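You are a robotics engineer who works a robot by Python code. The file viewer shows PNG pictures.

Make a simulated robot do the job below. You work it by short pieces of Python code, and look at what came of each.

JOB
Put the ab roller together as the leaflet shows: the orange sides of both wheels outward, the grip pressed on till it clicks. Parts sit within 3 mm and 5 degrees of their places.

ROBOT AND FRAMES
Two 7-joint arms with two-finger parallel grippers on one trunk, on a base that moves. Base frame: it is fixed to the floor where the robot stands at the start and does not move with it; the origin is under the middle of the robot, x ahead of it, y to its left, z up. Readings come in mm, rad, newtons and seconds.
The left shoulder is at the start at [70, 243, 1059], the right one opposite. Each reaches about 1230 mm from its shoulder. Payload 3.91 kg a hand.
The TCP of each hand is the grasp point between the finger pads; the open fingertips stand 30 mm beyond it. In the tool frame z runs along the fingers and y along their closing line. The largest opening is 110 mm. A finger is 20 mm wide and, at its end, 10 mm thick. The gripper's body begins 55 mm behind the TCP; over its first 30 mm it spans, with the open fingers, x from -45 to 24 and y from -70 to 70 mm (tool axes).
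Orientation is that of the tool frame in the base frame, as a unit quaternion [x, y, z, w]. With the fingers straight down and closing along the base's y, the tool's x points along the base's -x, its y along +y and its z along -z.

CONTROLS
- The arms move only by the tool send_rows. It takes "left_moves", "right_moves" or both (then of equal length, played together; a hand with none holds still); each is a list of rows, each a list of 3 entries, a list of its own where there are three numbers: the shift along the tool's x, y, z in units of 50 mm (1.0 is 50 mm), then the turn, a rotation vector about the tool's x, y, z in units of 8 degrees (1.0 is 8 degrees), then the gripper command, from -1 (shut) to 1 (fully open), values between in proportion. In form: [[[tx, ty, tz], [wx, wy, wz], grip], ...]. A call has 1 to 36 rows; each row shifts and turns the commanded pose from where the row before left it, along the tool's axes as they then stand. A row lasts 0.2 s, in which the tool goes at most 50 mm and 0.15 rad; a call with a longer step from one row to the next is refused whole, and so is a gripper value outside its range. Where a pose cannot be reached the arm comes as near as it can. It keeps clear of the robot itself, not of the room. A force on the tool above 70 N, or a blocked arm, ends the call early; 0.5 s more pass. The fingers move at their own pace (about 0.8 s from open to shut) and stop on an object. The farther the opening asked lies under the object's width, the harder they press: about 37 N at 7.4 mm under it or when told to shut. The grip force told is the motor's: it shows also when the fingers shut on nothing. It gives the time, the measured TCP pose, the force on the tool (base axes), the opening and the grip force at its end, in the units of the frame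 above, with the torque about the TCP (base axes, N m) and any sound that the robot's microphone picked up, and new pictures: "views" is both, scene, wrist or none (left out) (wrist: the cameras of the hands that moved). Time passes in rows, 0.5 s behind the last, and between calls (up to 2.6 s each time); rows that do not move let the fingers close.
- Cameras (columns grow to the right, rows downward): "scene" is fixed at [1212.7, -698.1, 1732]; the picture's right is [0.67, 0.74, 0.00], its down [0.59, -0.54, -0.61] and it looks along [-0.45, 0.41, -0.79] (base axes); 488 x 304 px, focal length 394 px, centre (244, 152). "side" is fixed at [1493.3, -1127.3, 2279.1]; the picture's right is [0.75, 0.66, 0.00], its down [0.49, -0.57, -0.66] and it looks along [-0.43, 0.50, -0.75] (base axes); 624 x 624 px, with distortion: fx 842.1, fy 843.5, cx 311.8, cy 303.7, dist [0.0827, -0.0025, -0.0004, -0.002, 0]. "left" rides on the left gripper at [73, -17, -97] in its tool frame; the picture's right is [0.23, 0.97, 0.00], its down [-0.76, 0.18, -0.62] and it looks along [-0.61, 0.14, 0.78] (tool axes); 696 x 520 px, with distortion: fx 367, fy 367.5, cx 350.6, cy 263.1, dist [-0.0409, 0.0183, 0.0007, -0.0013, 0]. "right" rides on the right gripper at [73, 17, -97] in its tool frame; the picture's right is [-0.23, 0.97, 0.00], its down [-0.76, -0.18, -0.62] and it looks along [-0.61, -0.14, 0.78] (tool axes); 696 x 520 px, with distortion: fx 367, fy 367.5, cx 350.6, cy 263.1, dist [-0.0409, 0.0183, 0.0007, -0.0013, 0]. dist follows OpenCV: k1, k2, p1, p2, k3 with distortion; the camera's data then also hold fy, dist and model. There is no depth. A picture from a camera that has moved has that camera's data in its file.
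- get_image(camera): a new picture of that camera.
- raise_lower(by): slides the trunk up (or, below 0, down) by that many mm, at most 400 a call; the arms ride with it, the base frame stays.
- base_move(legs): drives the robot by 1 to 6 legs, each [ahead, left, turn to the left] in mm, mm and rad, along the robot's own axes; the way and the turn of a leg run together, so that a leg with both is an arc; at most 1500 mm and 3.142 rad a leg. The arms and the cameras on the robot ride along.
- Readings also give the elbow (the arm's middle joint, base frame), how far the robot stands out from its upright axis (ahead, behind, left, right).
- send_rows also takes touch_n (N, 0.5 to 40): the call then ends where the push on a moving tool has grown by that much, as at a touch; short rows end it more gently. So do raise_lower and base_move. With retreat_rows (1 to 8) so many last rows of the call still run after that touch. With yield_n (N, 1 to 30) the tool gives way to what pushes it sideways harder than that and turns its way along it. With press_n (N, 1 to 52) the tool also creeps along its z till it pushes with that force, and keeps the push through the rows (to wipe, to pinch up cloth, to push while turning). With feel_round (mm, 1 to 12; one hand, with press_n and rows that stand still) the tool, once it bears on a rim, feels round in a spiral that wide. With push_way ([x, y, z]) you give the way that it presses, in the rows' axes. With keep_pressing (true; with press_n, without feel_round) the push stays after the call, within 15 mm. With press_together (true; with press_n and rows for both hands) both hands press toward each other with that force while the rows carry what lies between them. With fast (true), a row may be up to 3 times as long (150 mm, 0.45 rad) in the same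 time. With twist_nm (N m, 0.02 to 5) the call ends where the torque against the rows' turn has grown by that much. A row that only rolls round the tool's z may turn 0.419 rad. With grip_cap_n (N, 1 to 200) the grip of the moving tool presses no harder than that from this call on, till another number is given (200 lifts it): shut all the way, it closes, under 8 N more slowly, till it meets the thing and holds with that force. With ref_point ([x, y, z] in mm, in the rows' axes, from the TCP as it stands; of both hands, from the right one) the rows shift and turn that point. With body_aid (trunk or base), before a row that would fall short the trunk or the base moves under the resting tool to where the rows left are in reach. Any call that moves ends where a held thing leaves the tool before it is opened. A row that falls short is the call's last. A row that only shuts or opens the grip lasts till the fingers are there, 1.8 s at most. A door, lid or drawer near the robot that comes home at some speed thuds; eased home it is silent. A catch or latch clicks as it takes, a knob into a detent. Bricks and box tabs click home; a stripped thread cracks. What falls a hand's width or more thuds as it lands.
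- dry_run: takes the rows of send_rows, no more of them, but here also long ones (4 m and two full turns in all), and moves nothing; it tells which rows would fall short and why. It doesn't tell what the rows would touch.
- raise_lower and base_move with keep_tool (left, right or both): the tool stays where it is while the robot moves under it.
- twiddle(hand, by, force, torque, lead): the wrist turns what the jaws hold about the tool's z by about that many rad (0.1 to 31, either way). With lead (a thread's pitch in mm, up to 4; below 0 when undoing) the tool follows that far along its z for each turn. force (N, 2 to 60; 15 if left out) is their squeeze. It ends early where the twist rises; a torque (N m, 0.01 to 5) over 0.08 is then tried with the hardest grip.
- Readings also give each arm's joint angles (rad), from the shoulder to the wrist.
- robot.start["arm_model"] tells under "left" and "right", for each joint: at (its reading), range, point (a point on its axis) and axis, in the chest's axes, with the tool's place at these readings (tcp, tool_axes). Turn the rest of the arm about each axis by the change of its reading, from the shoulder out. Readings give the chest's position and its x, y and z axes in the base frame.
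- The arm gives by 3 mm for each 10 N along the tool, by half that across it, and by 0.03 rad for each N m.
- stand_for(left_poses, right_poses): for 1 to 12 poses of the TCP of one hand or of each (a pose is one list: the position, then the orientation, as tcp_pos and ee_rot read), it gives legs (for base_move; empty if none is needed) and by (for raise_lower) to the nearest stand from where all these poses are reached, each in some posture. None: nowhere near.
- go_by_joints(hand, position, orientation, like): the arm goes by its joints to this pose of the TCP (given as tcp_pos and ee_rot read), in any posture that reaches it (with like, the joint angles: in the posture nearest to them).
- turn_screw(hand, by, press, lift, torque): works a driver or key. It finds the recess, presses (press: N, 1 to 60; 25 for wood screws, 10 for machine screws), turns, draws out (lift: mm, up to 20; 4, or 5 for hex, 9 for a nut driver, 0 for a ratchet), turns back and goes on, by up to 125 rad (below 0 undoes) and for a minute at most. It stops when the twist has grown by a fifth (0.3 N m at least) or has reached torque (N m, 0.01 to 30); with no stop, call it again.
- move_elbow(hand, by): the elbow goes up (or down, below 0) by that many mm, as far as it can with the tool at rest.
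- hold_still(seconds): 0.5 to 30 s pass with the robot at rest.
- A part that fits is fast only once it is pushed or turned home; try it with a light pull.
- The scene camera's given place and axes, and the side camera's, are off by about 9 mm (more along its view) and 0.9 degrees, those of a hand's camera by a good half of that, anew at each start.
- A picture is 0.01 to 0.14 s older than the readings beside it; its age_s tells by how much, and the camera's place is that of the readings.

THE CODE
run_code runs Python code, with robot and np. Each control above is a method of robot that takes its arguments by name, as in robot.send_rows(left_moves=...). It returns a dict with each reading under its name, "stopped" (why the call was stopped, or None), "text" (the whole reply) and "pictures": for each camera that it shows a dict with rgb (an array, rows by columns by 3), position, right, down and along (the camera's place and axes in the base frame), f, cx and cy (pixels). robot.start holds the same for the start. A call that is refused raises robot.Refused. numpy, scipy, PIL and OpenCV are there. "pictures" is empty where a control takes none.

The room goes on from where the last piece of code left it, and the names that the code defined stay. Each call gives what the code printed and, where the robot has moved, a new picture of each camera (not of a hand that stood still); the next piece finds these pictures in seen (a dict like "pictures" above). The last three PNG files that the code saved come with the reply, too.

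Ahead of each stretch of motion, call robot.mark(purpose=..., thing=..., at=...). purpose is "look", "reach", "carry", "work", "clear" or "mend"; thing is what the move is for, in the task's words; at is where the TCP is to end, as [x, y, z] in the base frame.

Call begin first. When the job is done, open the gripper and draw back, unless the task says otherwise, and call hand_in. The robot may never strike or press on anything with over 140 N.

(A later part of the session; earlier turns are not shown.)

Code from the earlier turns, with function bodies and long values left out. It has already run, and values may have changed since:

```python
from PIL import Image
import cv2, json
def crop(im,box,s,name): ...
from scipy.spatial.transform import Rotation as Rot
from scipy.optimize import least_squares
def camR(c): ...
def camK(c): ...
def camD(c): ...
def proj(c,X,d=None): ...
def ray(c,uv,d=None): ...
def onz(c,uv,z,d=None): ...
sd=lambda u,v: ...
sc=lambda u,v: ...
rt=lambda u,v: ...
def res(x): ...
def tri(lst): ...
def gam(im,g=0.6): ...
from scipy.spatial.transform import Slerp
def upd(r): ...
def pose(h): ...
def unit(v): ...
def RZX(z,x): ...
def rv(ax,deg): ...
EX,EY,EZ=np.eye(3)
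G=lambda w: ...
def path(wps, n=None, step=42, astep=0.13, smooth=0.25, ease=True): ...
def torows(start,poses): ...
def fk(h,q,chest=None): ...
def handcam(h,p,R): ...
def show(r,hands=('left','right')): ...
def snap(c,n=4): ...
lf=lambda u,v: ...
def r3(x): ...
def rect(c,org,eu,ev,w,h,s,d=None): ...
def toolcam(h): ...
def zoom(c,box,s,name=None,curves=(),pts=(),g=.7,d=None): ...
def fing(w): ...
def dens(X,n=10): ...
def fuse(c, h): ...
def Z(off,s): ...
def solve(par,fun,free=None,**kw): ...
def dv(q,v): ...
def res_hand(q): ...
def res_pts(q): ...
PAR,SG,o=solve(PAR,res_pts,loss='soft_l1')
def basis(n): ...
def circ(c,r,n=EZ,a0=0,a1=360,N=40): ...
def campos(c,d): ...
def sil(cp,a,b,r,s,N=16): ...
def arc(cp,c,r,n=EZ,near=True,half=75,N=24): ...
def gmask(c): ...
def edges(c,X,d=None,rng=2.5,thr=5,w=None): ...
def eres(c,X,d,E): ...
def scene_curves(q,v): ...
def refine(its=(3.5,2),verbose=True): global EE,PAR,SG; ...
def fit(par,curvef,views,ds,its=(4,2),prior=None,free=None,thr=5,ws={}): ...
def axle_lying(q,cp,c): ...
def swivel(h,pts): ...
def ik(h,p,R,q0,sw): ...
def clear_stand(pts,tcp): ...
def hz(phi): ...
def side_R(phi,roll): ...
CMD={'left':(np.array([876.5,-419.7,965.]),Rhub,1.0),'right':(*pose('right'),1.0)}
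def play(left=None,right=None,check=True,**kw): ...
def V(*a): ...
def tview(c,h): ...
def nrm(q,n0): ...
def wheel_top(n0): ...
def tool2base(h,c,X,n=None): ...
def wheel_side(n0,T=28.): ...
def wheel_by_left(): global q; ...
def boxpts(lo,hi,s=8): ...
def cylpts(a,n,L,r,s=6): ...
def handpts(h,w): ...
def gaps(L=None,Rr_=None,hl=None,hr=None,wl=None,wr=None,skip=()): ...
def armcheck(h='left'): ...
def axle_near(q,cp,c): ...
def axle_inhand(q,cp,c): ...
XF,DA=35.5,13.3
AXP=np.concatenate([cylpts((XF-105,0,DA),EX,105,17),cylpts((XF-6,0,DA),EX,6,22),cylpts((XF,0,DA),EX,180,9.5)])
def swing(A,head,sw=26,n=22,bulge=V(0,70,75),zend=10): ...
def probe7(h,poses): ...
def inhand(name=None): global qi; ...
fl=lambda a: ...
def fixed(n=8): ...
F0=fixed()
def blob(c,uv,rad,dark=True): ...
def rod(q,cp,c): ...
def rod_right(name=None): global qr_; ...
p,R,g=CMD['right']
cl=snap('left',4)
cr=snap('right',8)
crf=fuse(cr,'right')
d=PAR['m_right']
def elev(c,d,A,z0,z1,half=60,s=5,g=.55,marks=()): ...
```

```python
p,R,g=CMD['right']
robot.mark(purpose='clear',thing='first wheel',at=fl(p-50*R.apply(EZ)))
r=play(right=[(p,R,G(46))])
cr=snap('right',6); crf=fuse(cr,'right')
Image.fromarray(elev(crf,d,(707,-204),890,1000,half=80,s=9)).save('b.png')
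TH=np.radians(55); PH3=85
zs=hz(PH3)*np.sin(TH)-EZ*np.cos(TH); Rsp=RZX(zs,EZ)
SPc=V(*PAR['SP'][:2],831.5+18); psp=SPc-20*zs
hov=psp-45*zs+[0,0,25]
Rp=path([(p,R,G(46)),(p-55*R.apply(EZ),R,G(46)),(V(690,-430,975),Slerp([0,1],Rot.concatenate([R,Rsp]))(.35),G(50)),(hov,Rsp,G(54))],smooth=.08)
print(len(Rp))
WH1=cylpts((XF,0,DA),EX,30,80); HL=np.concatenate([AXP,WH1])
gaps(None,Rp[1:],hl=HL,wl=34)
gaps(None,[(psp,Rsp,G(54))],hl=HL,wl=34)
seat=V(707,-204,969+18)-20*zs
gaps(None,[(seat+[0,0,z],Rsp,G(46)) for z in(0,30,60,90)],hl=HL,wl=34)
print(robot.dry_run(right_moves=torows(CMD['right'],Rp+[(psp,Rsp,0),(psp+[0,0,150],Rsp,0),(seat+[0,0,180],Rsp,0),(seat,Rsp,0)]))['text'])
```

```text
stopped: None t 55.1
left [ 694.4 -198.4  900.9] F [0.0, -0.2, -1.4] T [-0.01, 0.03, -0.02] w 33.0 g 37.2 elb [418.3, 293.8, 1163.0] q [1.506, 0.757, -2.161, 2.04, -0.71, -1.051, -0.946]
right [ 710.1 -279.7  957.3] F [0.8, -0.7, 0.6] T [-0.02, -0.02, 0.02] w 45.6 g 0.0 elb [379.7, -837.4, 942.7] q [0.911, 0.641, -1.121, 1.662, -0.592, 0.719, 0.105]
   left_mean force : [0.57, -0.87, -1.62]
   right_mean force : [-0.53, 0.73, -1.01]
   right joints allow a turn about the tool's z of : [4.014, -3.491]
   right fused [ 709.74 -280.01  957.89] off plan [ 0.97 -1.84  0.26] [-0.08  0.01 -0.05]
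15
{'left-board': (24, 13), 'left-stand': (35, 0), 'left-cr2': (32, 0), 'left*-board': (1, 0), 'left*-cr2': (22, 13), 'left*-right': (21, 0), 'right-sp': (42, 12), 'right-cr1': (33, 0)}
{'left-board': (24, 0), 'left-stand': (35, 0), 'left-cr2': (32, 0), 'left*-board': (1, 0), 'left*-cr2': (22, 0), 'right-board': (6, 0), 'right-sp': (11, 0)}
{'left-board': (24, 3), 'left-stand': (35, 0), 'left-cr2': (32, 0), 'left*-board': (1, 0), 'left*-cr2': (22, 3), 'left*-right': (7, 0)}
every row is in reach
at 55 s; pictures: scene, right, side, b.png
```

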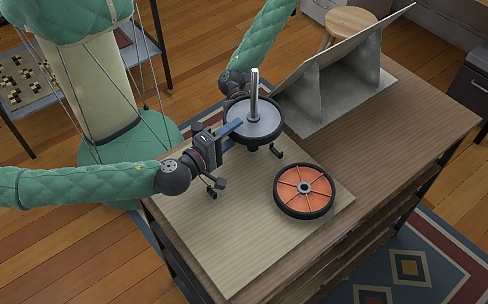

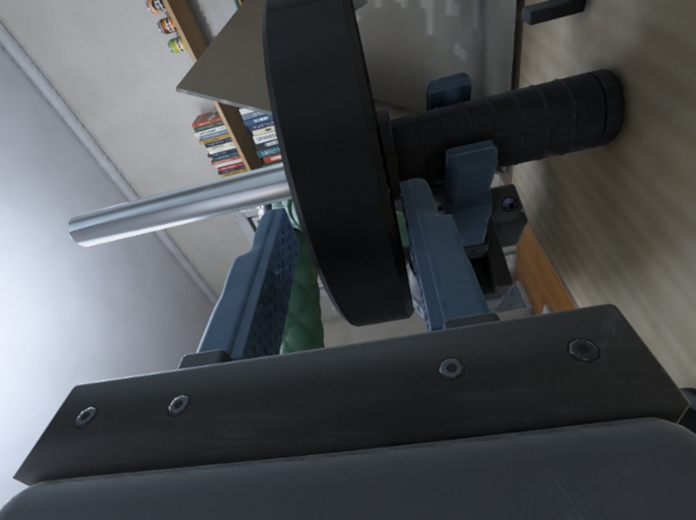

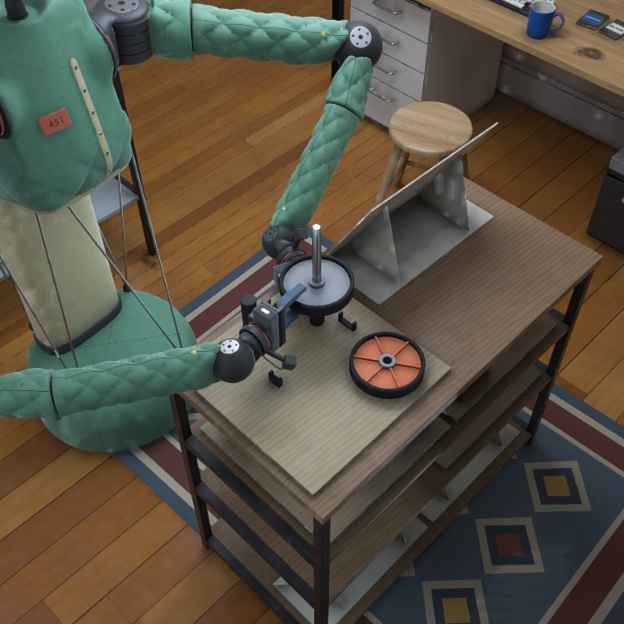

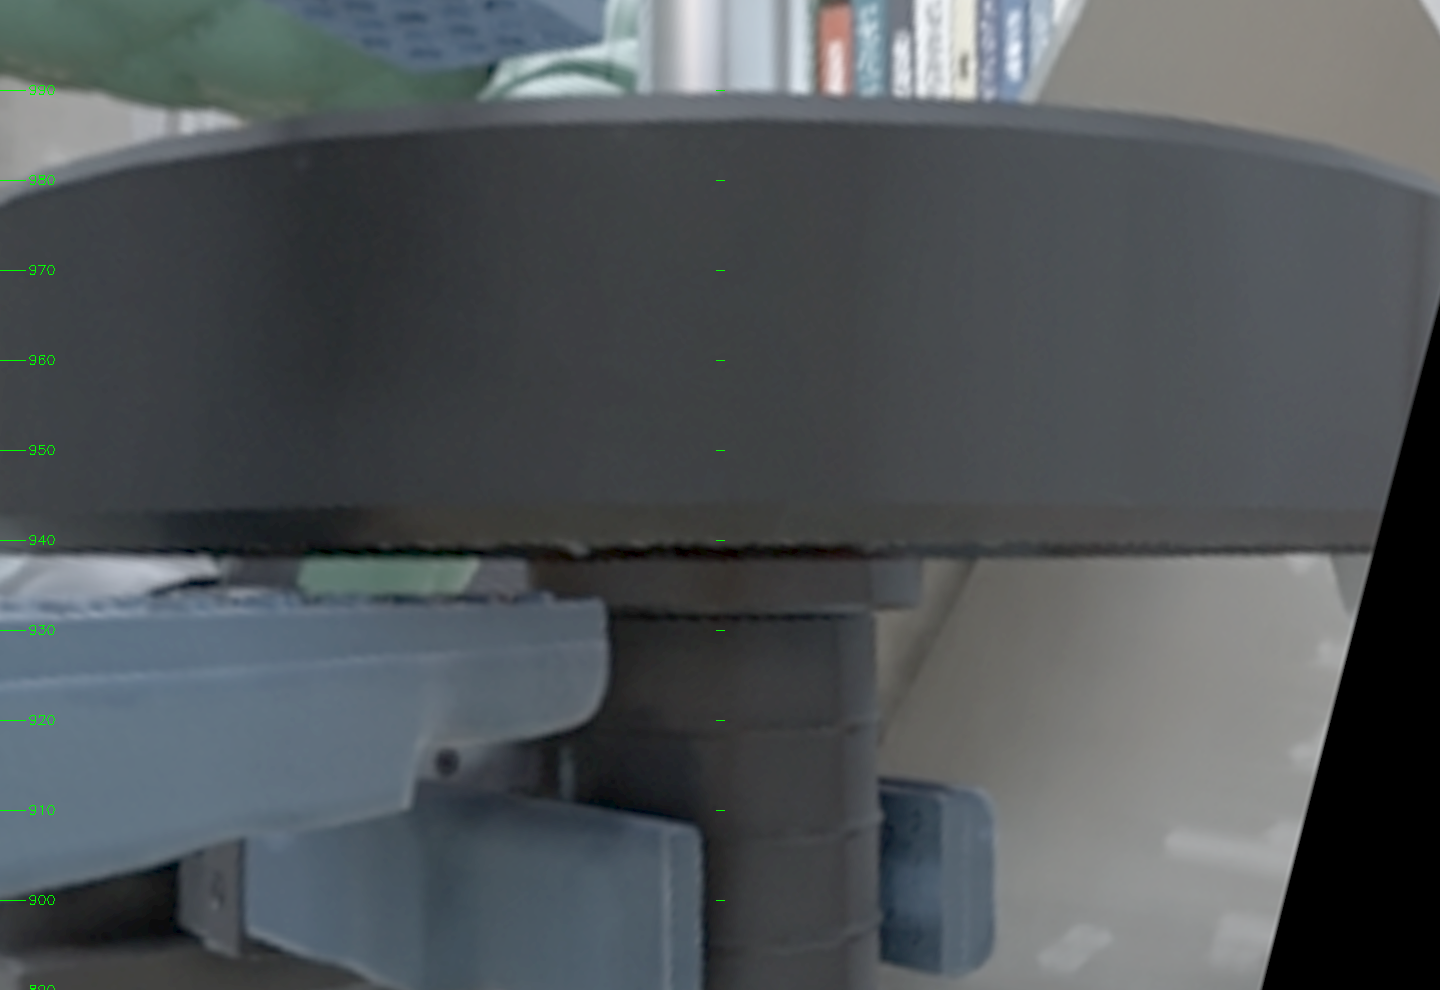

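```python
CMD['right']=(*crf['pose'],G(46)); p,R,g=CMD['right']; zr=R.apply(EZ); zr[2]=0
o1=(p-16*zr-[0,0,2.5],R,g); o2=(p-50*zr-[0,0,2.5],R,g)
Rp=[o1,o2]+path([o2,(V(692,-425,975),Slerp([0,1],Rot.concatenate([R,Rsp]))(.3),G(50)),(hov,Rsp,G(54))],smooth=.12)
gaps(None,Rp[1:],hl=HL,wl=34)
robot.mark(purpose='reach',thing='spacer',at=fl(psp))
r=play(right=Rp)
def spacer(n0):
    def f(q,cp,c):
        n=nrm(q,n0); o=q['c']; ro=q['ro'][0]
        C={'in':arc(cp,o-.5*n,9.9,n,near=True,half=60),'out':arc(cp,o-.5*n,ro,n,near=False,half=80),'foot':arc(cp,o-q['H'][0]*n,ro-.3,n,near=True,half=60)}
        for s in(1,-1): C['s%d'%s]=sil(cp,o-2*n,o-22*n,ro,s,10)
        return C
    return f
cr=snap('right',6); crf=fuse(cr,'right'); d=PAR['m_right']
qp,sg,st=fit({'c':PAR['SP'][:3],'t':[0,0],'ro':[16],'H':[24]},spacer(EZ),[crf],[d],its=(6,3,2),free=['c','ro','H'],prior=lambda q:(q['c']-PAR['SP'][:3])/1.); print(qp,st)
zoom(crf,(220,60,480,300),5,'a.png',spacer(EZ)(qp,campos(crf,d),0).values(),d=d);
```

```text
{'left-board': (24, 14), 'left-stand': (35, 0), 'left-cr2': (32, 0), 'left*-board': (1, 0), 'left*-cr2': (22, 14), 'left*-right': (16, 0), 'right-sp': (42, 13), 'right-cr1': (28, 0)}
stopped: None t 59.5
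left [ 695.9 -200.4  901.3] F [0.1, 1.1, -2.6] T [0.07, 0.07, 0.02] w 33.0 g 37.0 elb [420.4, 293.8, 1162.3] q [1.506, 0.756, -2.161, 2.04, -0.707, -1.049, -0.946]
right [ 607.5 -514.5  910.5] F [-0.8, -0.8, 0.3] T [-0.04, 0.02, -0.02] w 54.7 g 0.1 elb [229.5, -1004.8, 1029.0] q [0.798, 1.082, -1.007, 1.983, -1.203, 0.88, -0.946]
   right joints allow a turn about the tool's z of : [4.887, -2.094]
   right fused [ 608.77 -514.38  910.9 ] off plan [-2.34  2.36 -0.88] [ 0.29 -0.08 -0.23]
{'c': array([ 615.42, -462.6 ,  854.65]), 't': array([0., 0.]), 'ro': array([16.02]), 'H': array([23.42])} [{'in': (24, 0.2), 'out': (24, 0.11), 'foot': (24, 0.07), 's1': (9, 0.11), 's-1': (10, 0.2)}]
at 60 s; pictures: scene, right, left, side, a.png
```

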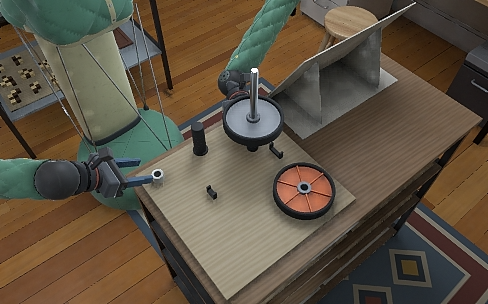

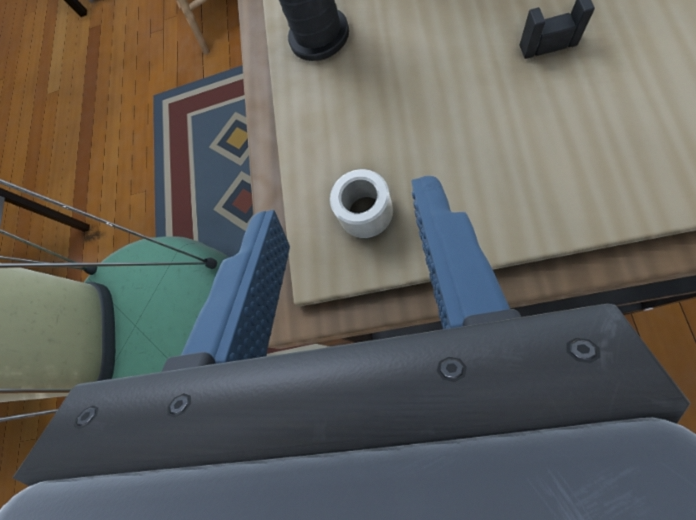

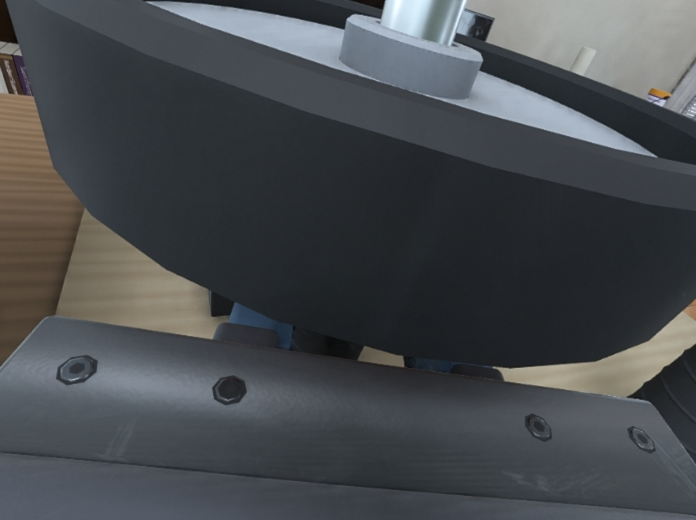

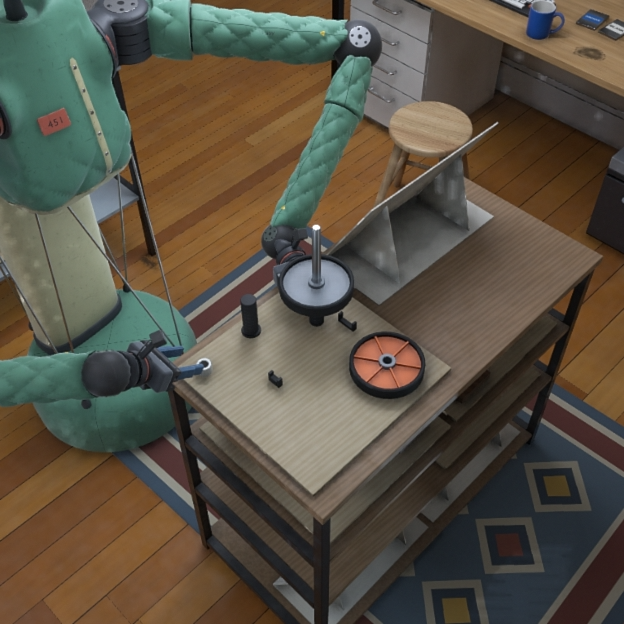

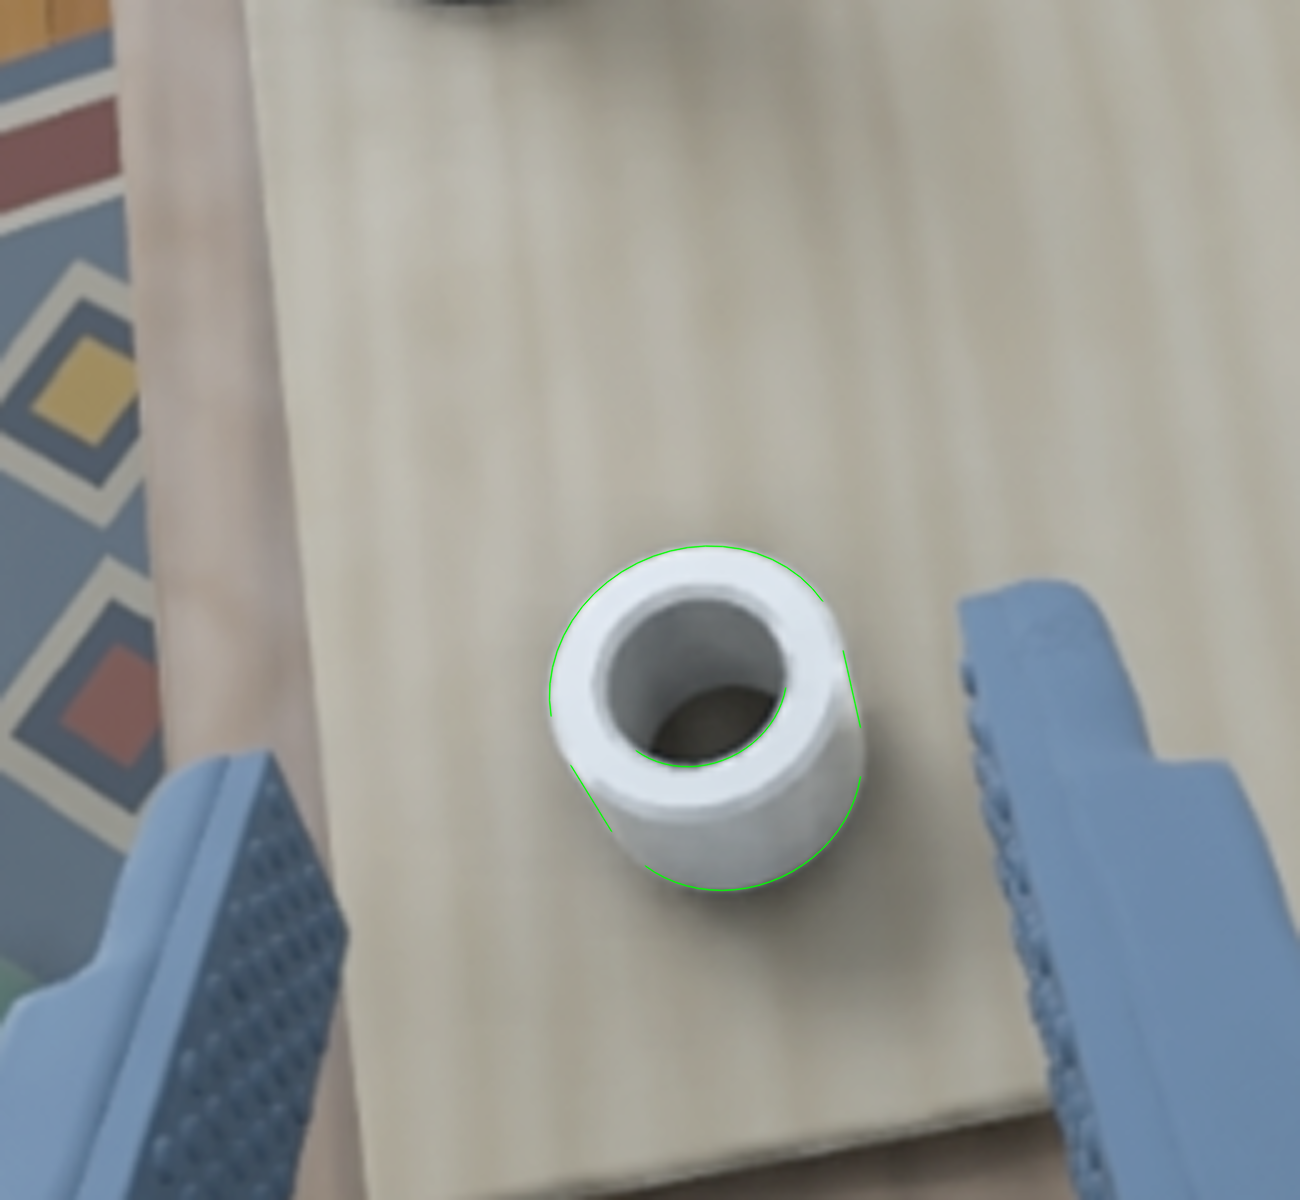

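```python
CMD['right']=(*crf['pose'],G(54))
SPc=V(615.4,-462.8,848.3); psp=SPc-19*zs
pl=path([CMD['right'],(psp,Rsp,G(50))],n=4)
r=play(right=pl+[(psp,Rsp,G(50)),(psp,Rsp,-1),(psp,Rsp,-1)])
cr=snap('right',6); crf=fuse(cr,'right'); SPref=cr; p,R=crf['pose']; nsp=R.inv().apply(EZ); tv=tview(cr,'right')
c0=R.inv().apply(V(615.4,-462.8,854.6)-p); print(c0,nsp)
qs,sg,st=fit({'c':c0*[1,0,1],'t':[0,0],'ro':[16],'H':[23.5]},spacer(nsp),[tv],[d],its=(6,3,2),free=['c','ro','H'],prior=lambda q:np.r_[(q['c']-c0)/2.,(q['c']-c0)@nsp/.7]); print(qs,st)
zoom(tv,(240,110,460,330),6,'a.png',spacer(nsp)(qs,campos(tv,d),0).values(),d=d);
```

```text
stopped: None t 61.6
left [ 696.  -200.3  901.3] F [0.0, -0.1, -2.5] T [0.01, 0.05, 0.03] w 33.0 g 37.4 elb [418.8, 291.9, 1160.4] q [1.506, 0.756, -2.161, 2.04, -0.707, -1.049, -0.944]
right [ 615.  -478.9  859.1] F [-0.2, 0.1, 0.2] T [0.01, 0.01, 0.0] w 30.3 g 37.1 elb [250.1, -981.4, 991.2] q [0.768, 1.004, -1.049, 1.941, -1.276, 0.845, -0.948]
   left_mean force : [0.02, -0.3, -2.47]
   right_mean force : [-0.15, -0.1, -0.04]
   right joints allow a turn about the tool's z of : [5.061, -2.094]
   right fused [ 614.71 -479.49  859.39] off plan [ 0.67 -1.18  0.19] [0.07 0.02 0.26]
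[ 5.63 -0.69 16.42] [ 0.82 -0.   -0.57]
{'c': array([ 4.99, -0.35, 15.96]), 't': array([0., 0.]), 'ro': array([16.15]), 'H': array([23.73])} [{'in': (24, 0.1), 'out': (17, 0.09), 'foot': (17, 0.11), 's1': (10, 0.1)}]
at 62 s; pictures: scene, right, left, side, a.png
```

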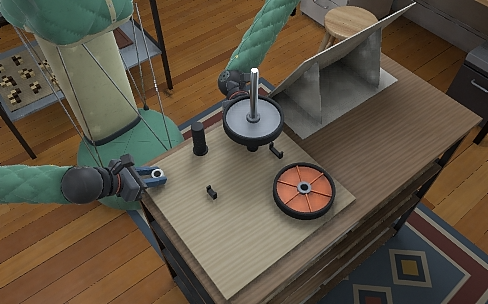

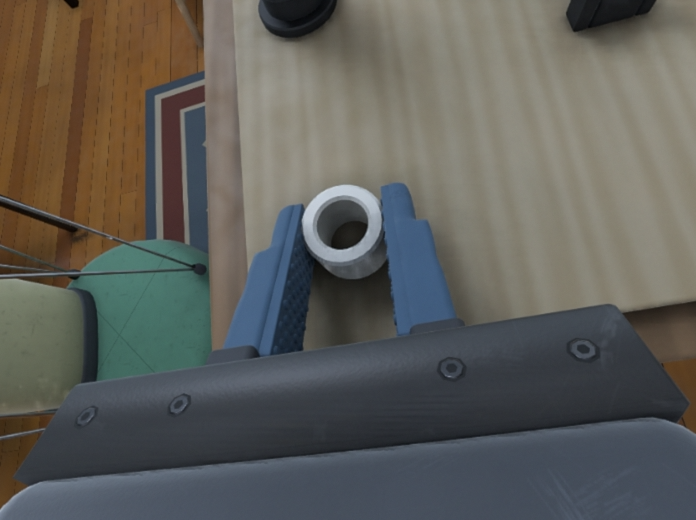

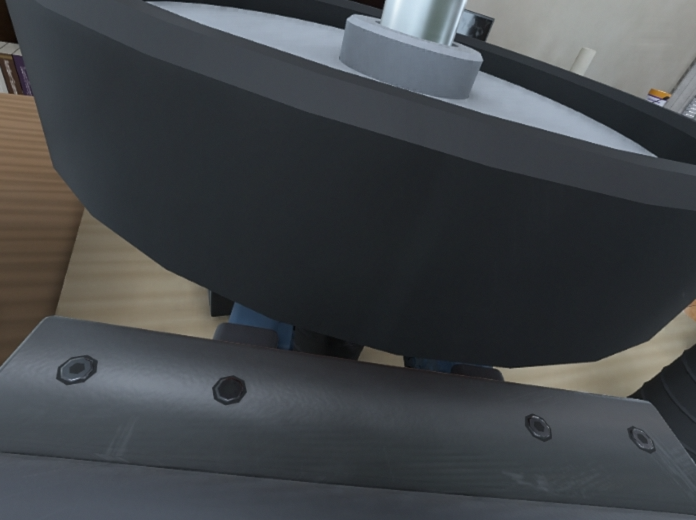

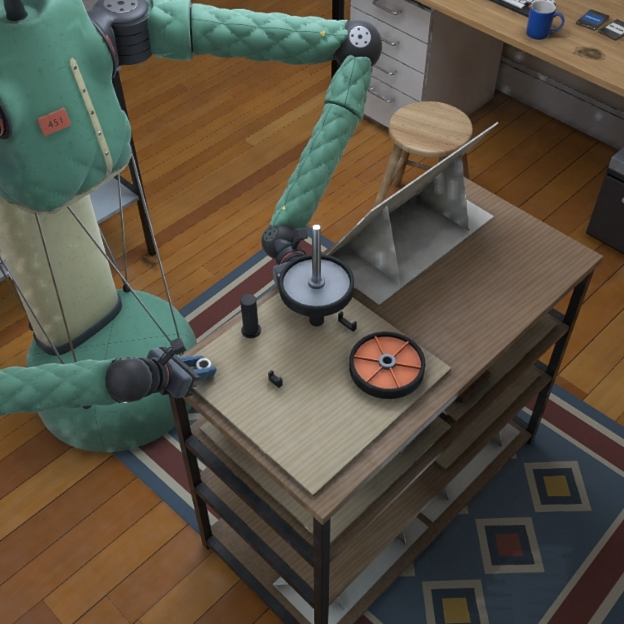

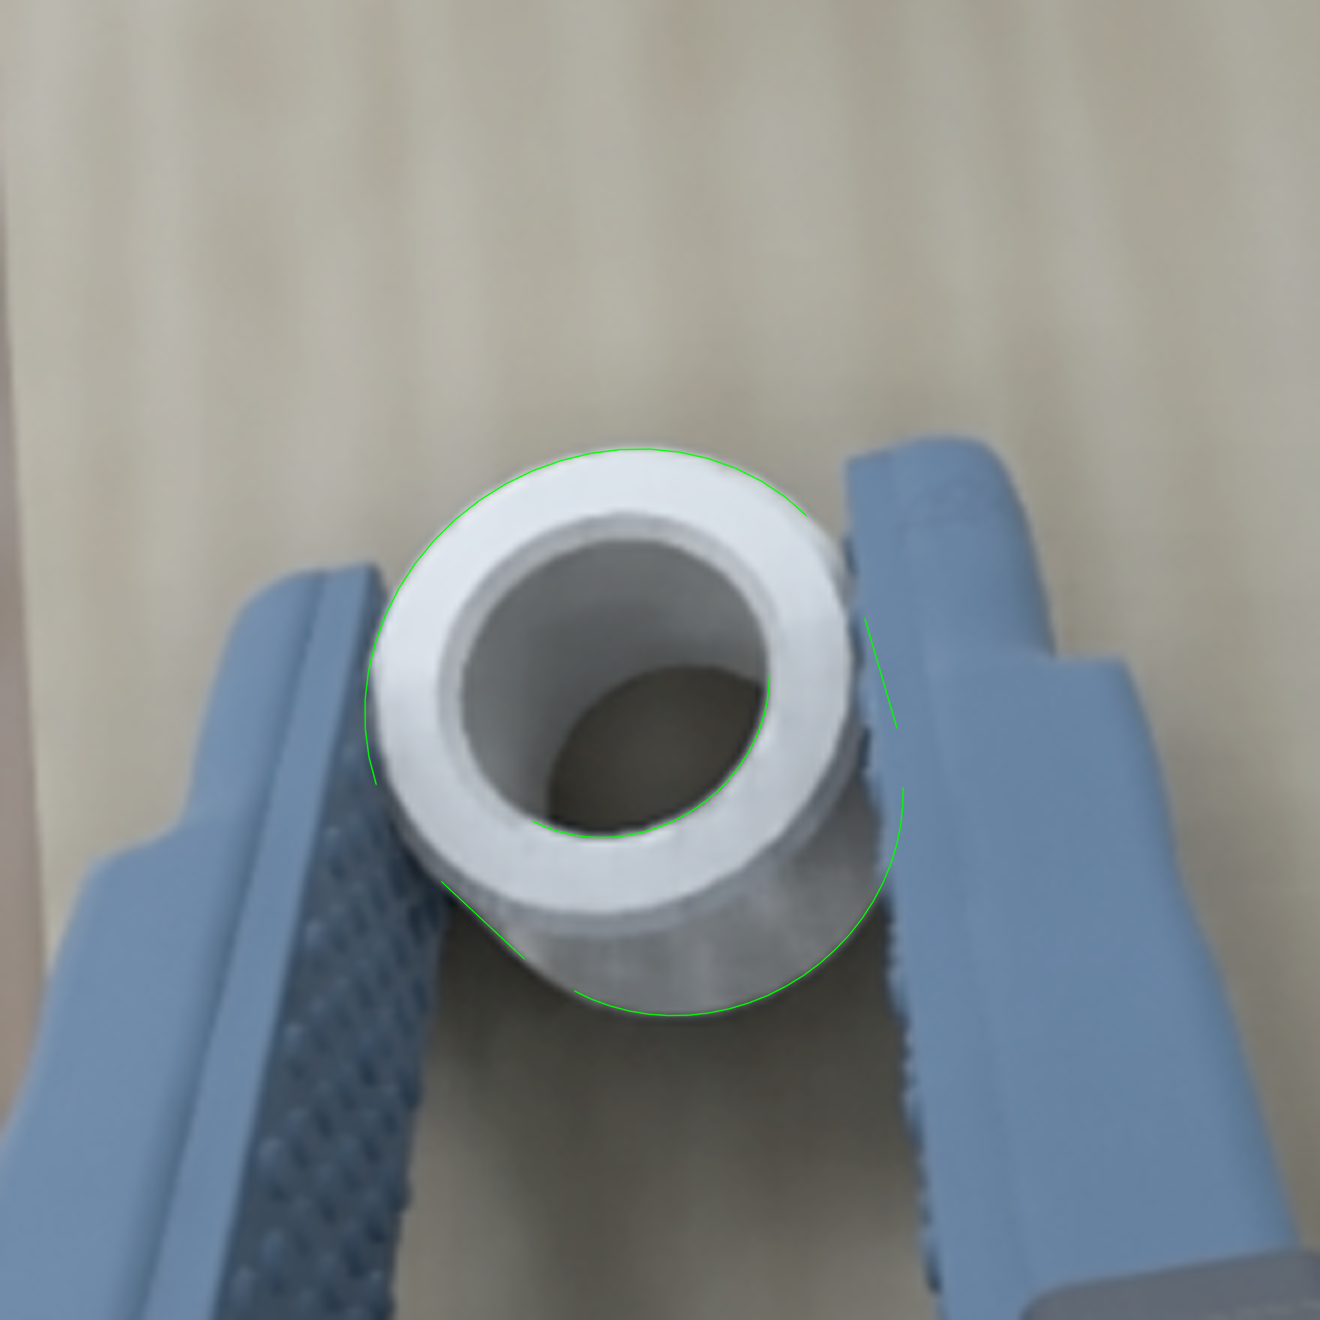

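```python
TIP0=V(706.9,-204.0,1120)
def tipfix(name=None):
    F=fixed(6); out=[]; ims_=[]
    for c in('side','scene'):
        dd=PAR['m_'+c]; u0=blob(F0[c],proj(F0[c],V(708,-204.5,1120),dd)[0],(5,3.8),False); u1=blob(F[c],u0,(5,3.8),False)
        out.append(onz(F[c],u1,1120,dd)[0]-onz(F[c],u0,1120,dd)[0]); u=u0.astype(int); bx=(u[0]-16,u[1]-14,u[0]+16,u[1]+18)
        ims_+=[zoom(F0[c],bx,12,None,[circ(onz(F[c],u0,1120,dd)[0],7.5)],d=dd),zoom(F[c],bx,12,None,[circ(onz(F[c],u1,1120,dd)[0],7.5)],d=dd)]
    if name: Image.fromarray(np.hstack(ims_)).save(name)
    print('tip shift',out); return TIP0+np.mean(out,0)
TIP=tipfix('b.png')
SPb=qs['c']-24*nsp
pab=TIP+[0,0,7]-Rsp.apply(SPb); print(pab)
p,R,g=CMD['right']; CMD['right']=((p+crf['pose'][0])/2,R,g); p=CMD['right'][0]
Rp=path([CMD['right'],(p+[0,0,40],R,g),(V(655,-400,1060),R,g),(pab+[-20,-65,22],R,g),(pab+[0,0,14],R,g)],smooth=.12)+[(pab,R,g)]
SPP=cylpts(SPb,nsp,24,16)
gaps(None,Rp,hl=HL,hr=SPP,wl=34,wr=31)
robot.mark(purpose='carry',thing='spacer',at=fl(pab-[0,0,158]))
r=play(right=Rp)
cr=snap('right',8); crf=fuse(cr,'right'); p,R=crf['pose']; tv=tview(cr,'right'); tt_=R.inv().apply(TIP-p); nt_=R.inv().apply(EZ)
print('spacer bottom - tip',p+R.apply(SPb)-TIP)
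cv=list(spacer(nsp)(qs,campos(tv,d),0).values())+[circ(tt_-2*nt_,9.2,nt_),circ(SPb+nsp,9.7,nsp)]+[sil(campos(tv,d),tt_-40*nt_,tt_-140*nt_,9.2,s) for s in(1,-1)]
Image.fromarray(np.hstack([zoom(tv,(295,175,415,345),7),zoom(tv,(295,175,415,345),7,None,cv,d=d)])).save('a.png')
```

```text
tip shift [array([ 0.85, -0.8 ,  0.  ]), array([-0.12, -0.4 ,  0.  ])]
[ 706.21 -220.48 1156.06]
{'left-board': (24, 12), 'left-stand': (35, 0), 'left-cr2': (32, 0), 'left*-board': (1, 0), 'left*-cr2': (22, 12), 'left*-right': (16, 12), 'left*-right*': (11, 12), 'right-board': (25, 0), 'right-sp': (2, 0), 'right*-board': (21, 0), 'right*-sp': (4, 0)}
stopped: None t 65.3
left [ 696.7 -199.3  901.3] F [-0.1, -0.6, -1.4] T [0.02, 0.03, 0.03] w 33.0 g 36.9 elb [420.2, 292.0, 1158.0] q [1.506, 0.757, -2.161, 2.042, -0.709, -1.051, -0.946]
right [ 708.  -219.9 1152.4] F [-0.7, 0.5, 0.0] T [0.01, -0.01, 0.03] w 30.3 g 37.0 elb [474.9, -792.7, 1087.5] q [1.285, 0.543, -1.101, 1.785, -1.429, 1.018, -0.367]
   right joints allow a turn about the tool's z of : [4.887, -2.618]
   right fused [ 708.75 -220.02 1153.02] off plan [ 2.53  0.45 -3.04] [0.12 0.09 0.37]
spacer bottom - tip [2.38 0.52 3.99]
at 65 s; pictures: scene, right, side, b.png, a.png
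```

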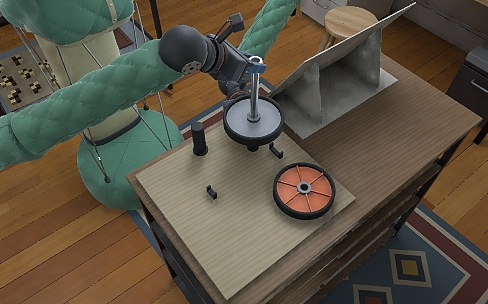

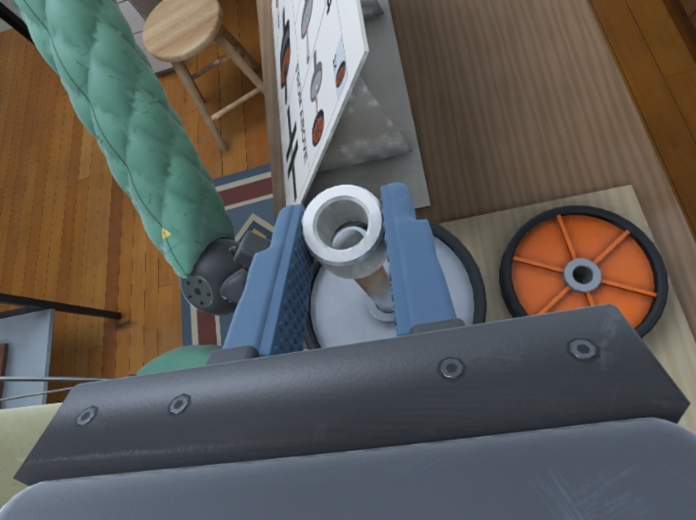

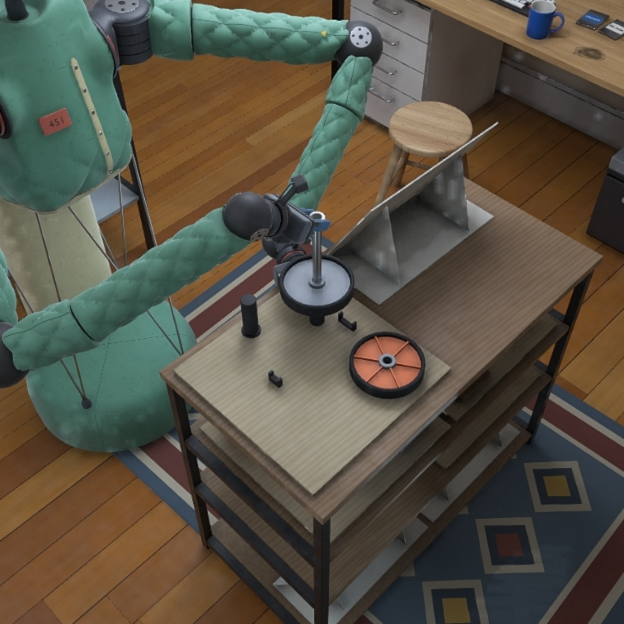

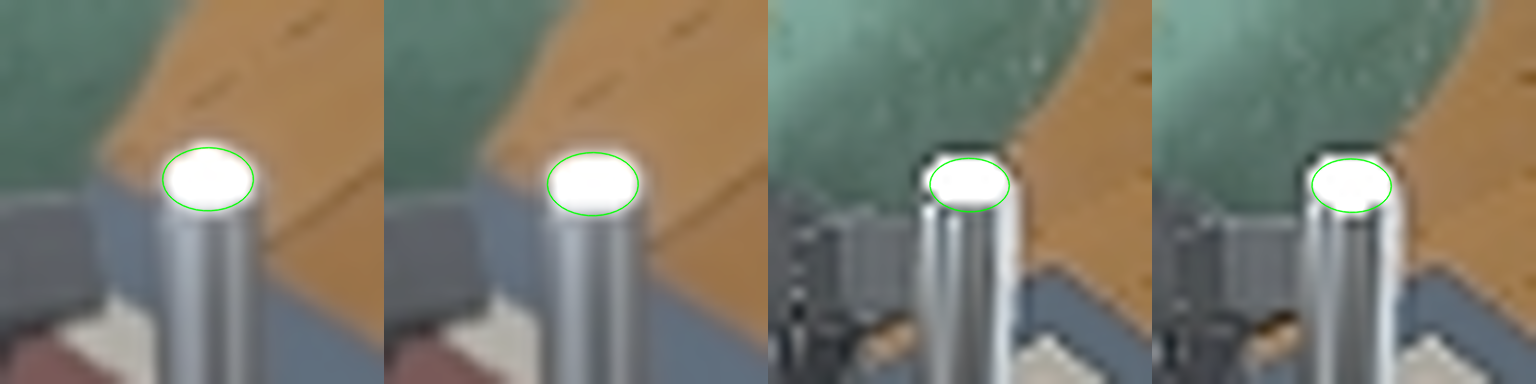

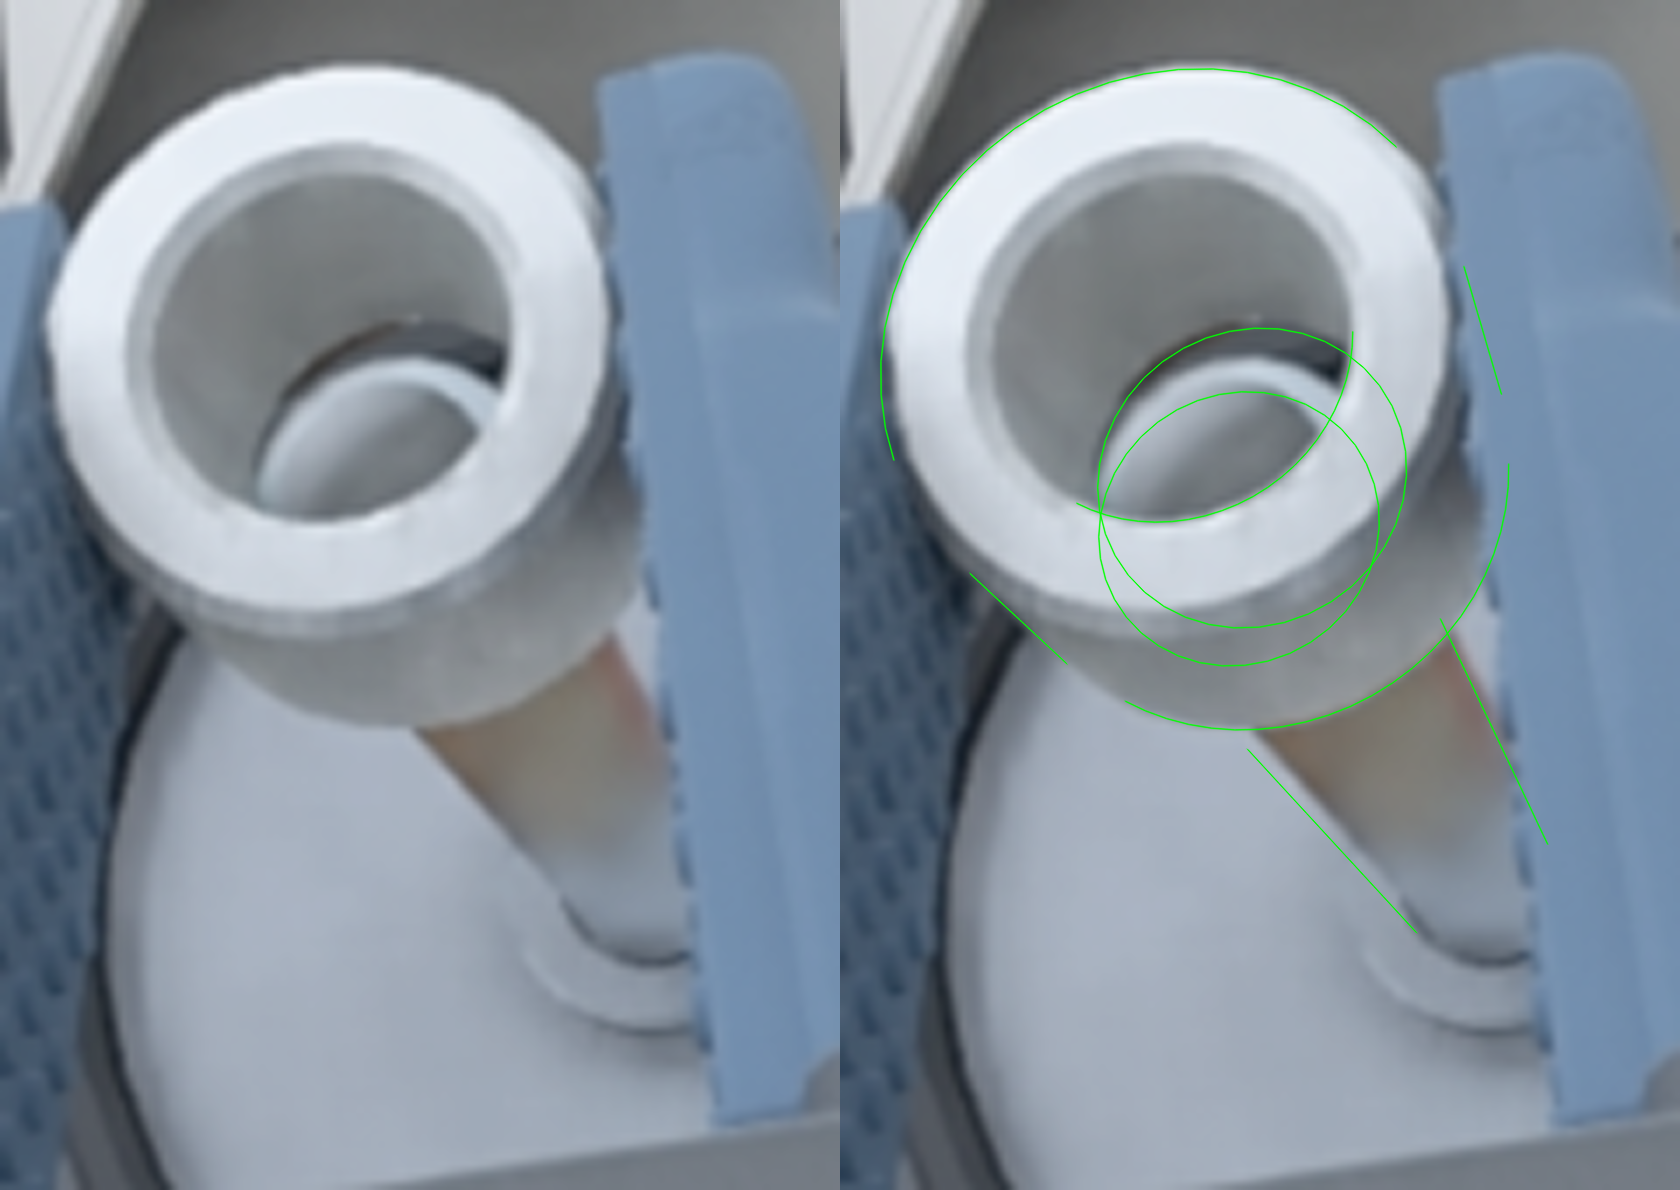

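```python
zz=Z((295,175),7)
uv=np.array([zz(256,490),zz(268,447),zz(300,402),zz(345,369),zz(400,356),zz(450,364),zz(497,389)])
X=onz(crf,uv,1118.2,d)
o=least_squares(lambda c:np.linalg.norm(X[:,:2]-c,axis=1)-9.3,TIP[:2]); print(o.x,o.fun)
uv2=np.array([zz(254,478),zz(275,402),zz(330,345),zz(410,321),zz(470,329),zz(503,343)])
sb=p+R.apply(SPb); X2=onz(crf,uv2,sb[2]+1,d)
o2=least_squares(lambda c:np.linalg.norm(X2[:,:2]-c,axis=1)-9.9,TIP[:2]); print(o2.x,sb,o2.fun)
dlt=np.r_[o.x-(sb[:2]+o2.x)/2,0]; print(dlt)
if np.linalg.norm(dlt)<4:
    p,R,g=CMD['right']; p=p+dlt
    r=play(right=[(p-[0,0,z],R,g) for z in(0,1.5,3.5,5.5,8,11,15,20,25,30,35,35,35)],touch_n=6)
```

```text
[ 707.69 -202.35] [ 0.05 -0.   -0.07  0.04  0.03 -0.06  0.05]
[ 709.6  -203.69] [ 709.65 -204.08 1123.99] [-0.08  0.03  0.09 -0.05 -0.07  0.04]
[-1.93  1.54  0.  ]
stopped: None t 68.1
left [ 696.5 -199.4  901.3] F [-1.1, 0.4, -1.4] T [0.16, 0.01, -0.06] w 33.0 g 37.1 elb [418.8, 291.5, 1159.2] q [1.506, 0.757, -2.161, 2.042, -0.71, -1.052, -0.948]
right [ 704.6 -218.  1119.4] F [0.4, 0.5, -0.8] T [0.03, -0.01, -0.01] w 30.3 g 37.3 elb [472.1, -795.3, 1068.0] q [1.246, 0.55, -1.117, 1.798, -1.457, 0.99, -0.38]
   left_mean force : [-0.48, 0.04, -1.47]
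   right_mean force : [0.33, 1.18, 0.33]
   right joints allow a turn about the tool's z of : [4.887, -2.618]
   right fused [ 704.57 -218.91 1119.83] off plan [ 0.28  0.02 -1.23] [0.05 0.13 0.36]
at 68 s; pictures: scene, right, left, side
```

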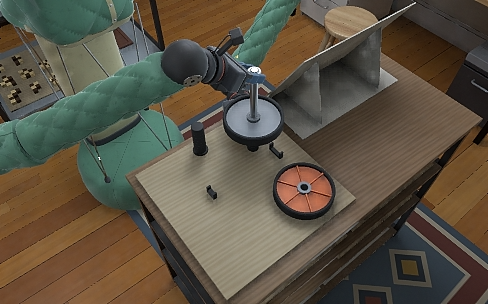

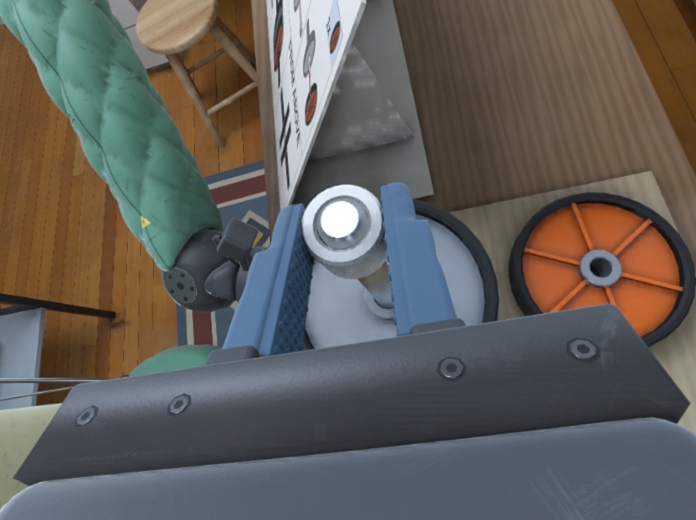

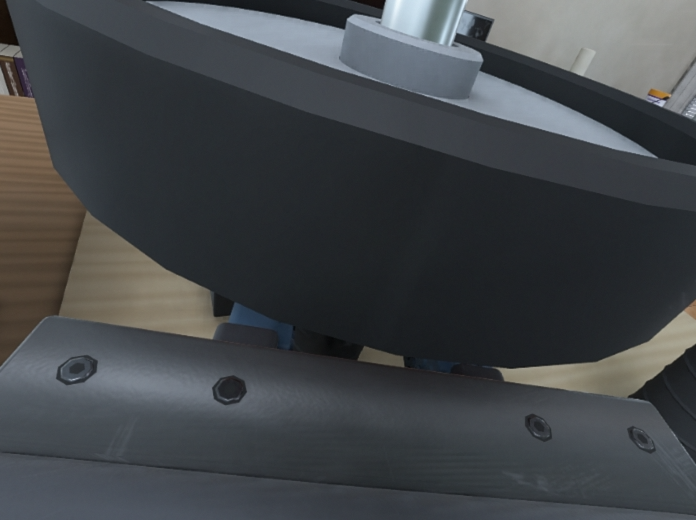

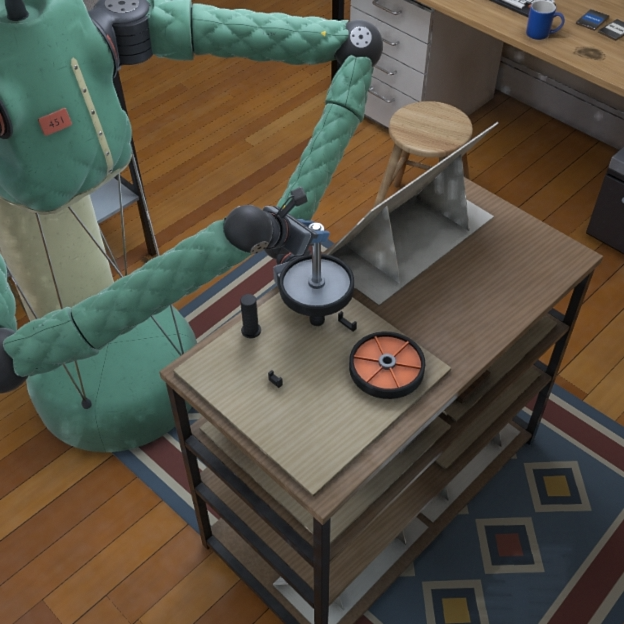

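```python
p,R,g=CMD['right']
r=play(right=[(p+V(1,.3,0)*z/119-[0,0,z],R,g) for z in(8,24,42,60,78,94,106,113,117,119)])
cl=snap('left',4)
sb=fuse(snap('right',1),'right')['pose']; sb=sb[0]+sb[1].apply(SPb); print(sb)
if sb[2]<976:
    p,R,g=CMD['right']
    robot.mark(purpose='clear',thing='spacer',at=fl(p-45*zs))
    r=play(right=[(p,R,G(52))])
Image.fromarray(np.vstack([zoom(tview(cl,'left'),(300,0,540,120),5),zoom(tview(snap('left',4),'left'),(300,0,540,120),5)])).save('a.png')
```

```text
stopped: None t 70.4
left [ 696.4 -199.3  901.4] F [-0.6, -0.8, -0.9] T [0.07, 0.03, -0.04] w 33.0 g 37.0 elb [420.6, 290.9, 1162.1] q [1.506, 0.757, -2.161, 2.042, -0.709, -1.051, -0.948]
right [ 702.6 -220.8 1000.8] F [0.3, 1.2, -0.4] T [0.02, -0.04, -0.02] w 30.3 g 37.2 elb [445.9, -799.7, 1011.5] q [1.114, 0.557, -1.164, 1.778, -1.522, 0.902, -0.48]
   right joints allow a turn about the tool's z of : [3.491, -2.443]
   right fused [ 703.73 -219.34 1001.15] off plan [-1.55 -0.7  -0.91] [0.08 0.11 0.33]
[ 704.64 -203.42  972.11]
stopped: None t 71.0
left [ 696.5 -199.2  901.4] F [-0.6, -0.4, -0.1] T [0.02, 0.14, 0.0] w 33.0 g 37.2 elb [420.6, 290.9, 1162.1] q [1.506, 0.757, -2.161, 2.042, -0.707, -1.051, -0.946]
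right [ 702.1 -220.9 1000.6] F [0.5, 0.4, 0.0] T [0.01, -0.03, 0.0] w 52.5 g 0.1 elb [445.3, -800.8, 1012.1] q [1.112, 0.557, -1.164, 1.78, -1.524, 0.902, -0.478]
   left_mean force : [-0.78, -0.34, -1.3]
   right_mean force : [0.36, 0.19, 0.18]
   right joints allow a turn about the tool's z of : [3.491, -2.443]
   right fused [ 703.29 -219.48 1000.93] off plan [-1.99 -0.84 -1.13] [0.1  0.04 0.31]
at 71 s; pictures: scene, right, left, side, a.png
```

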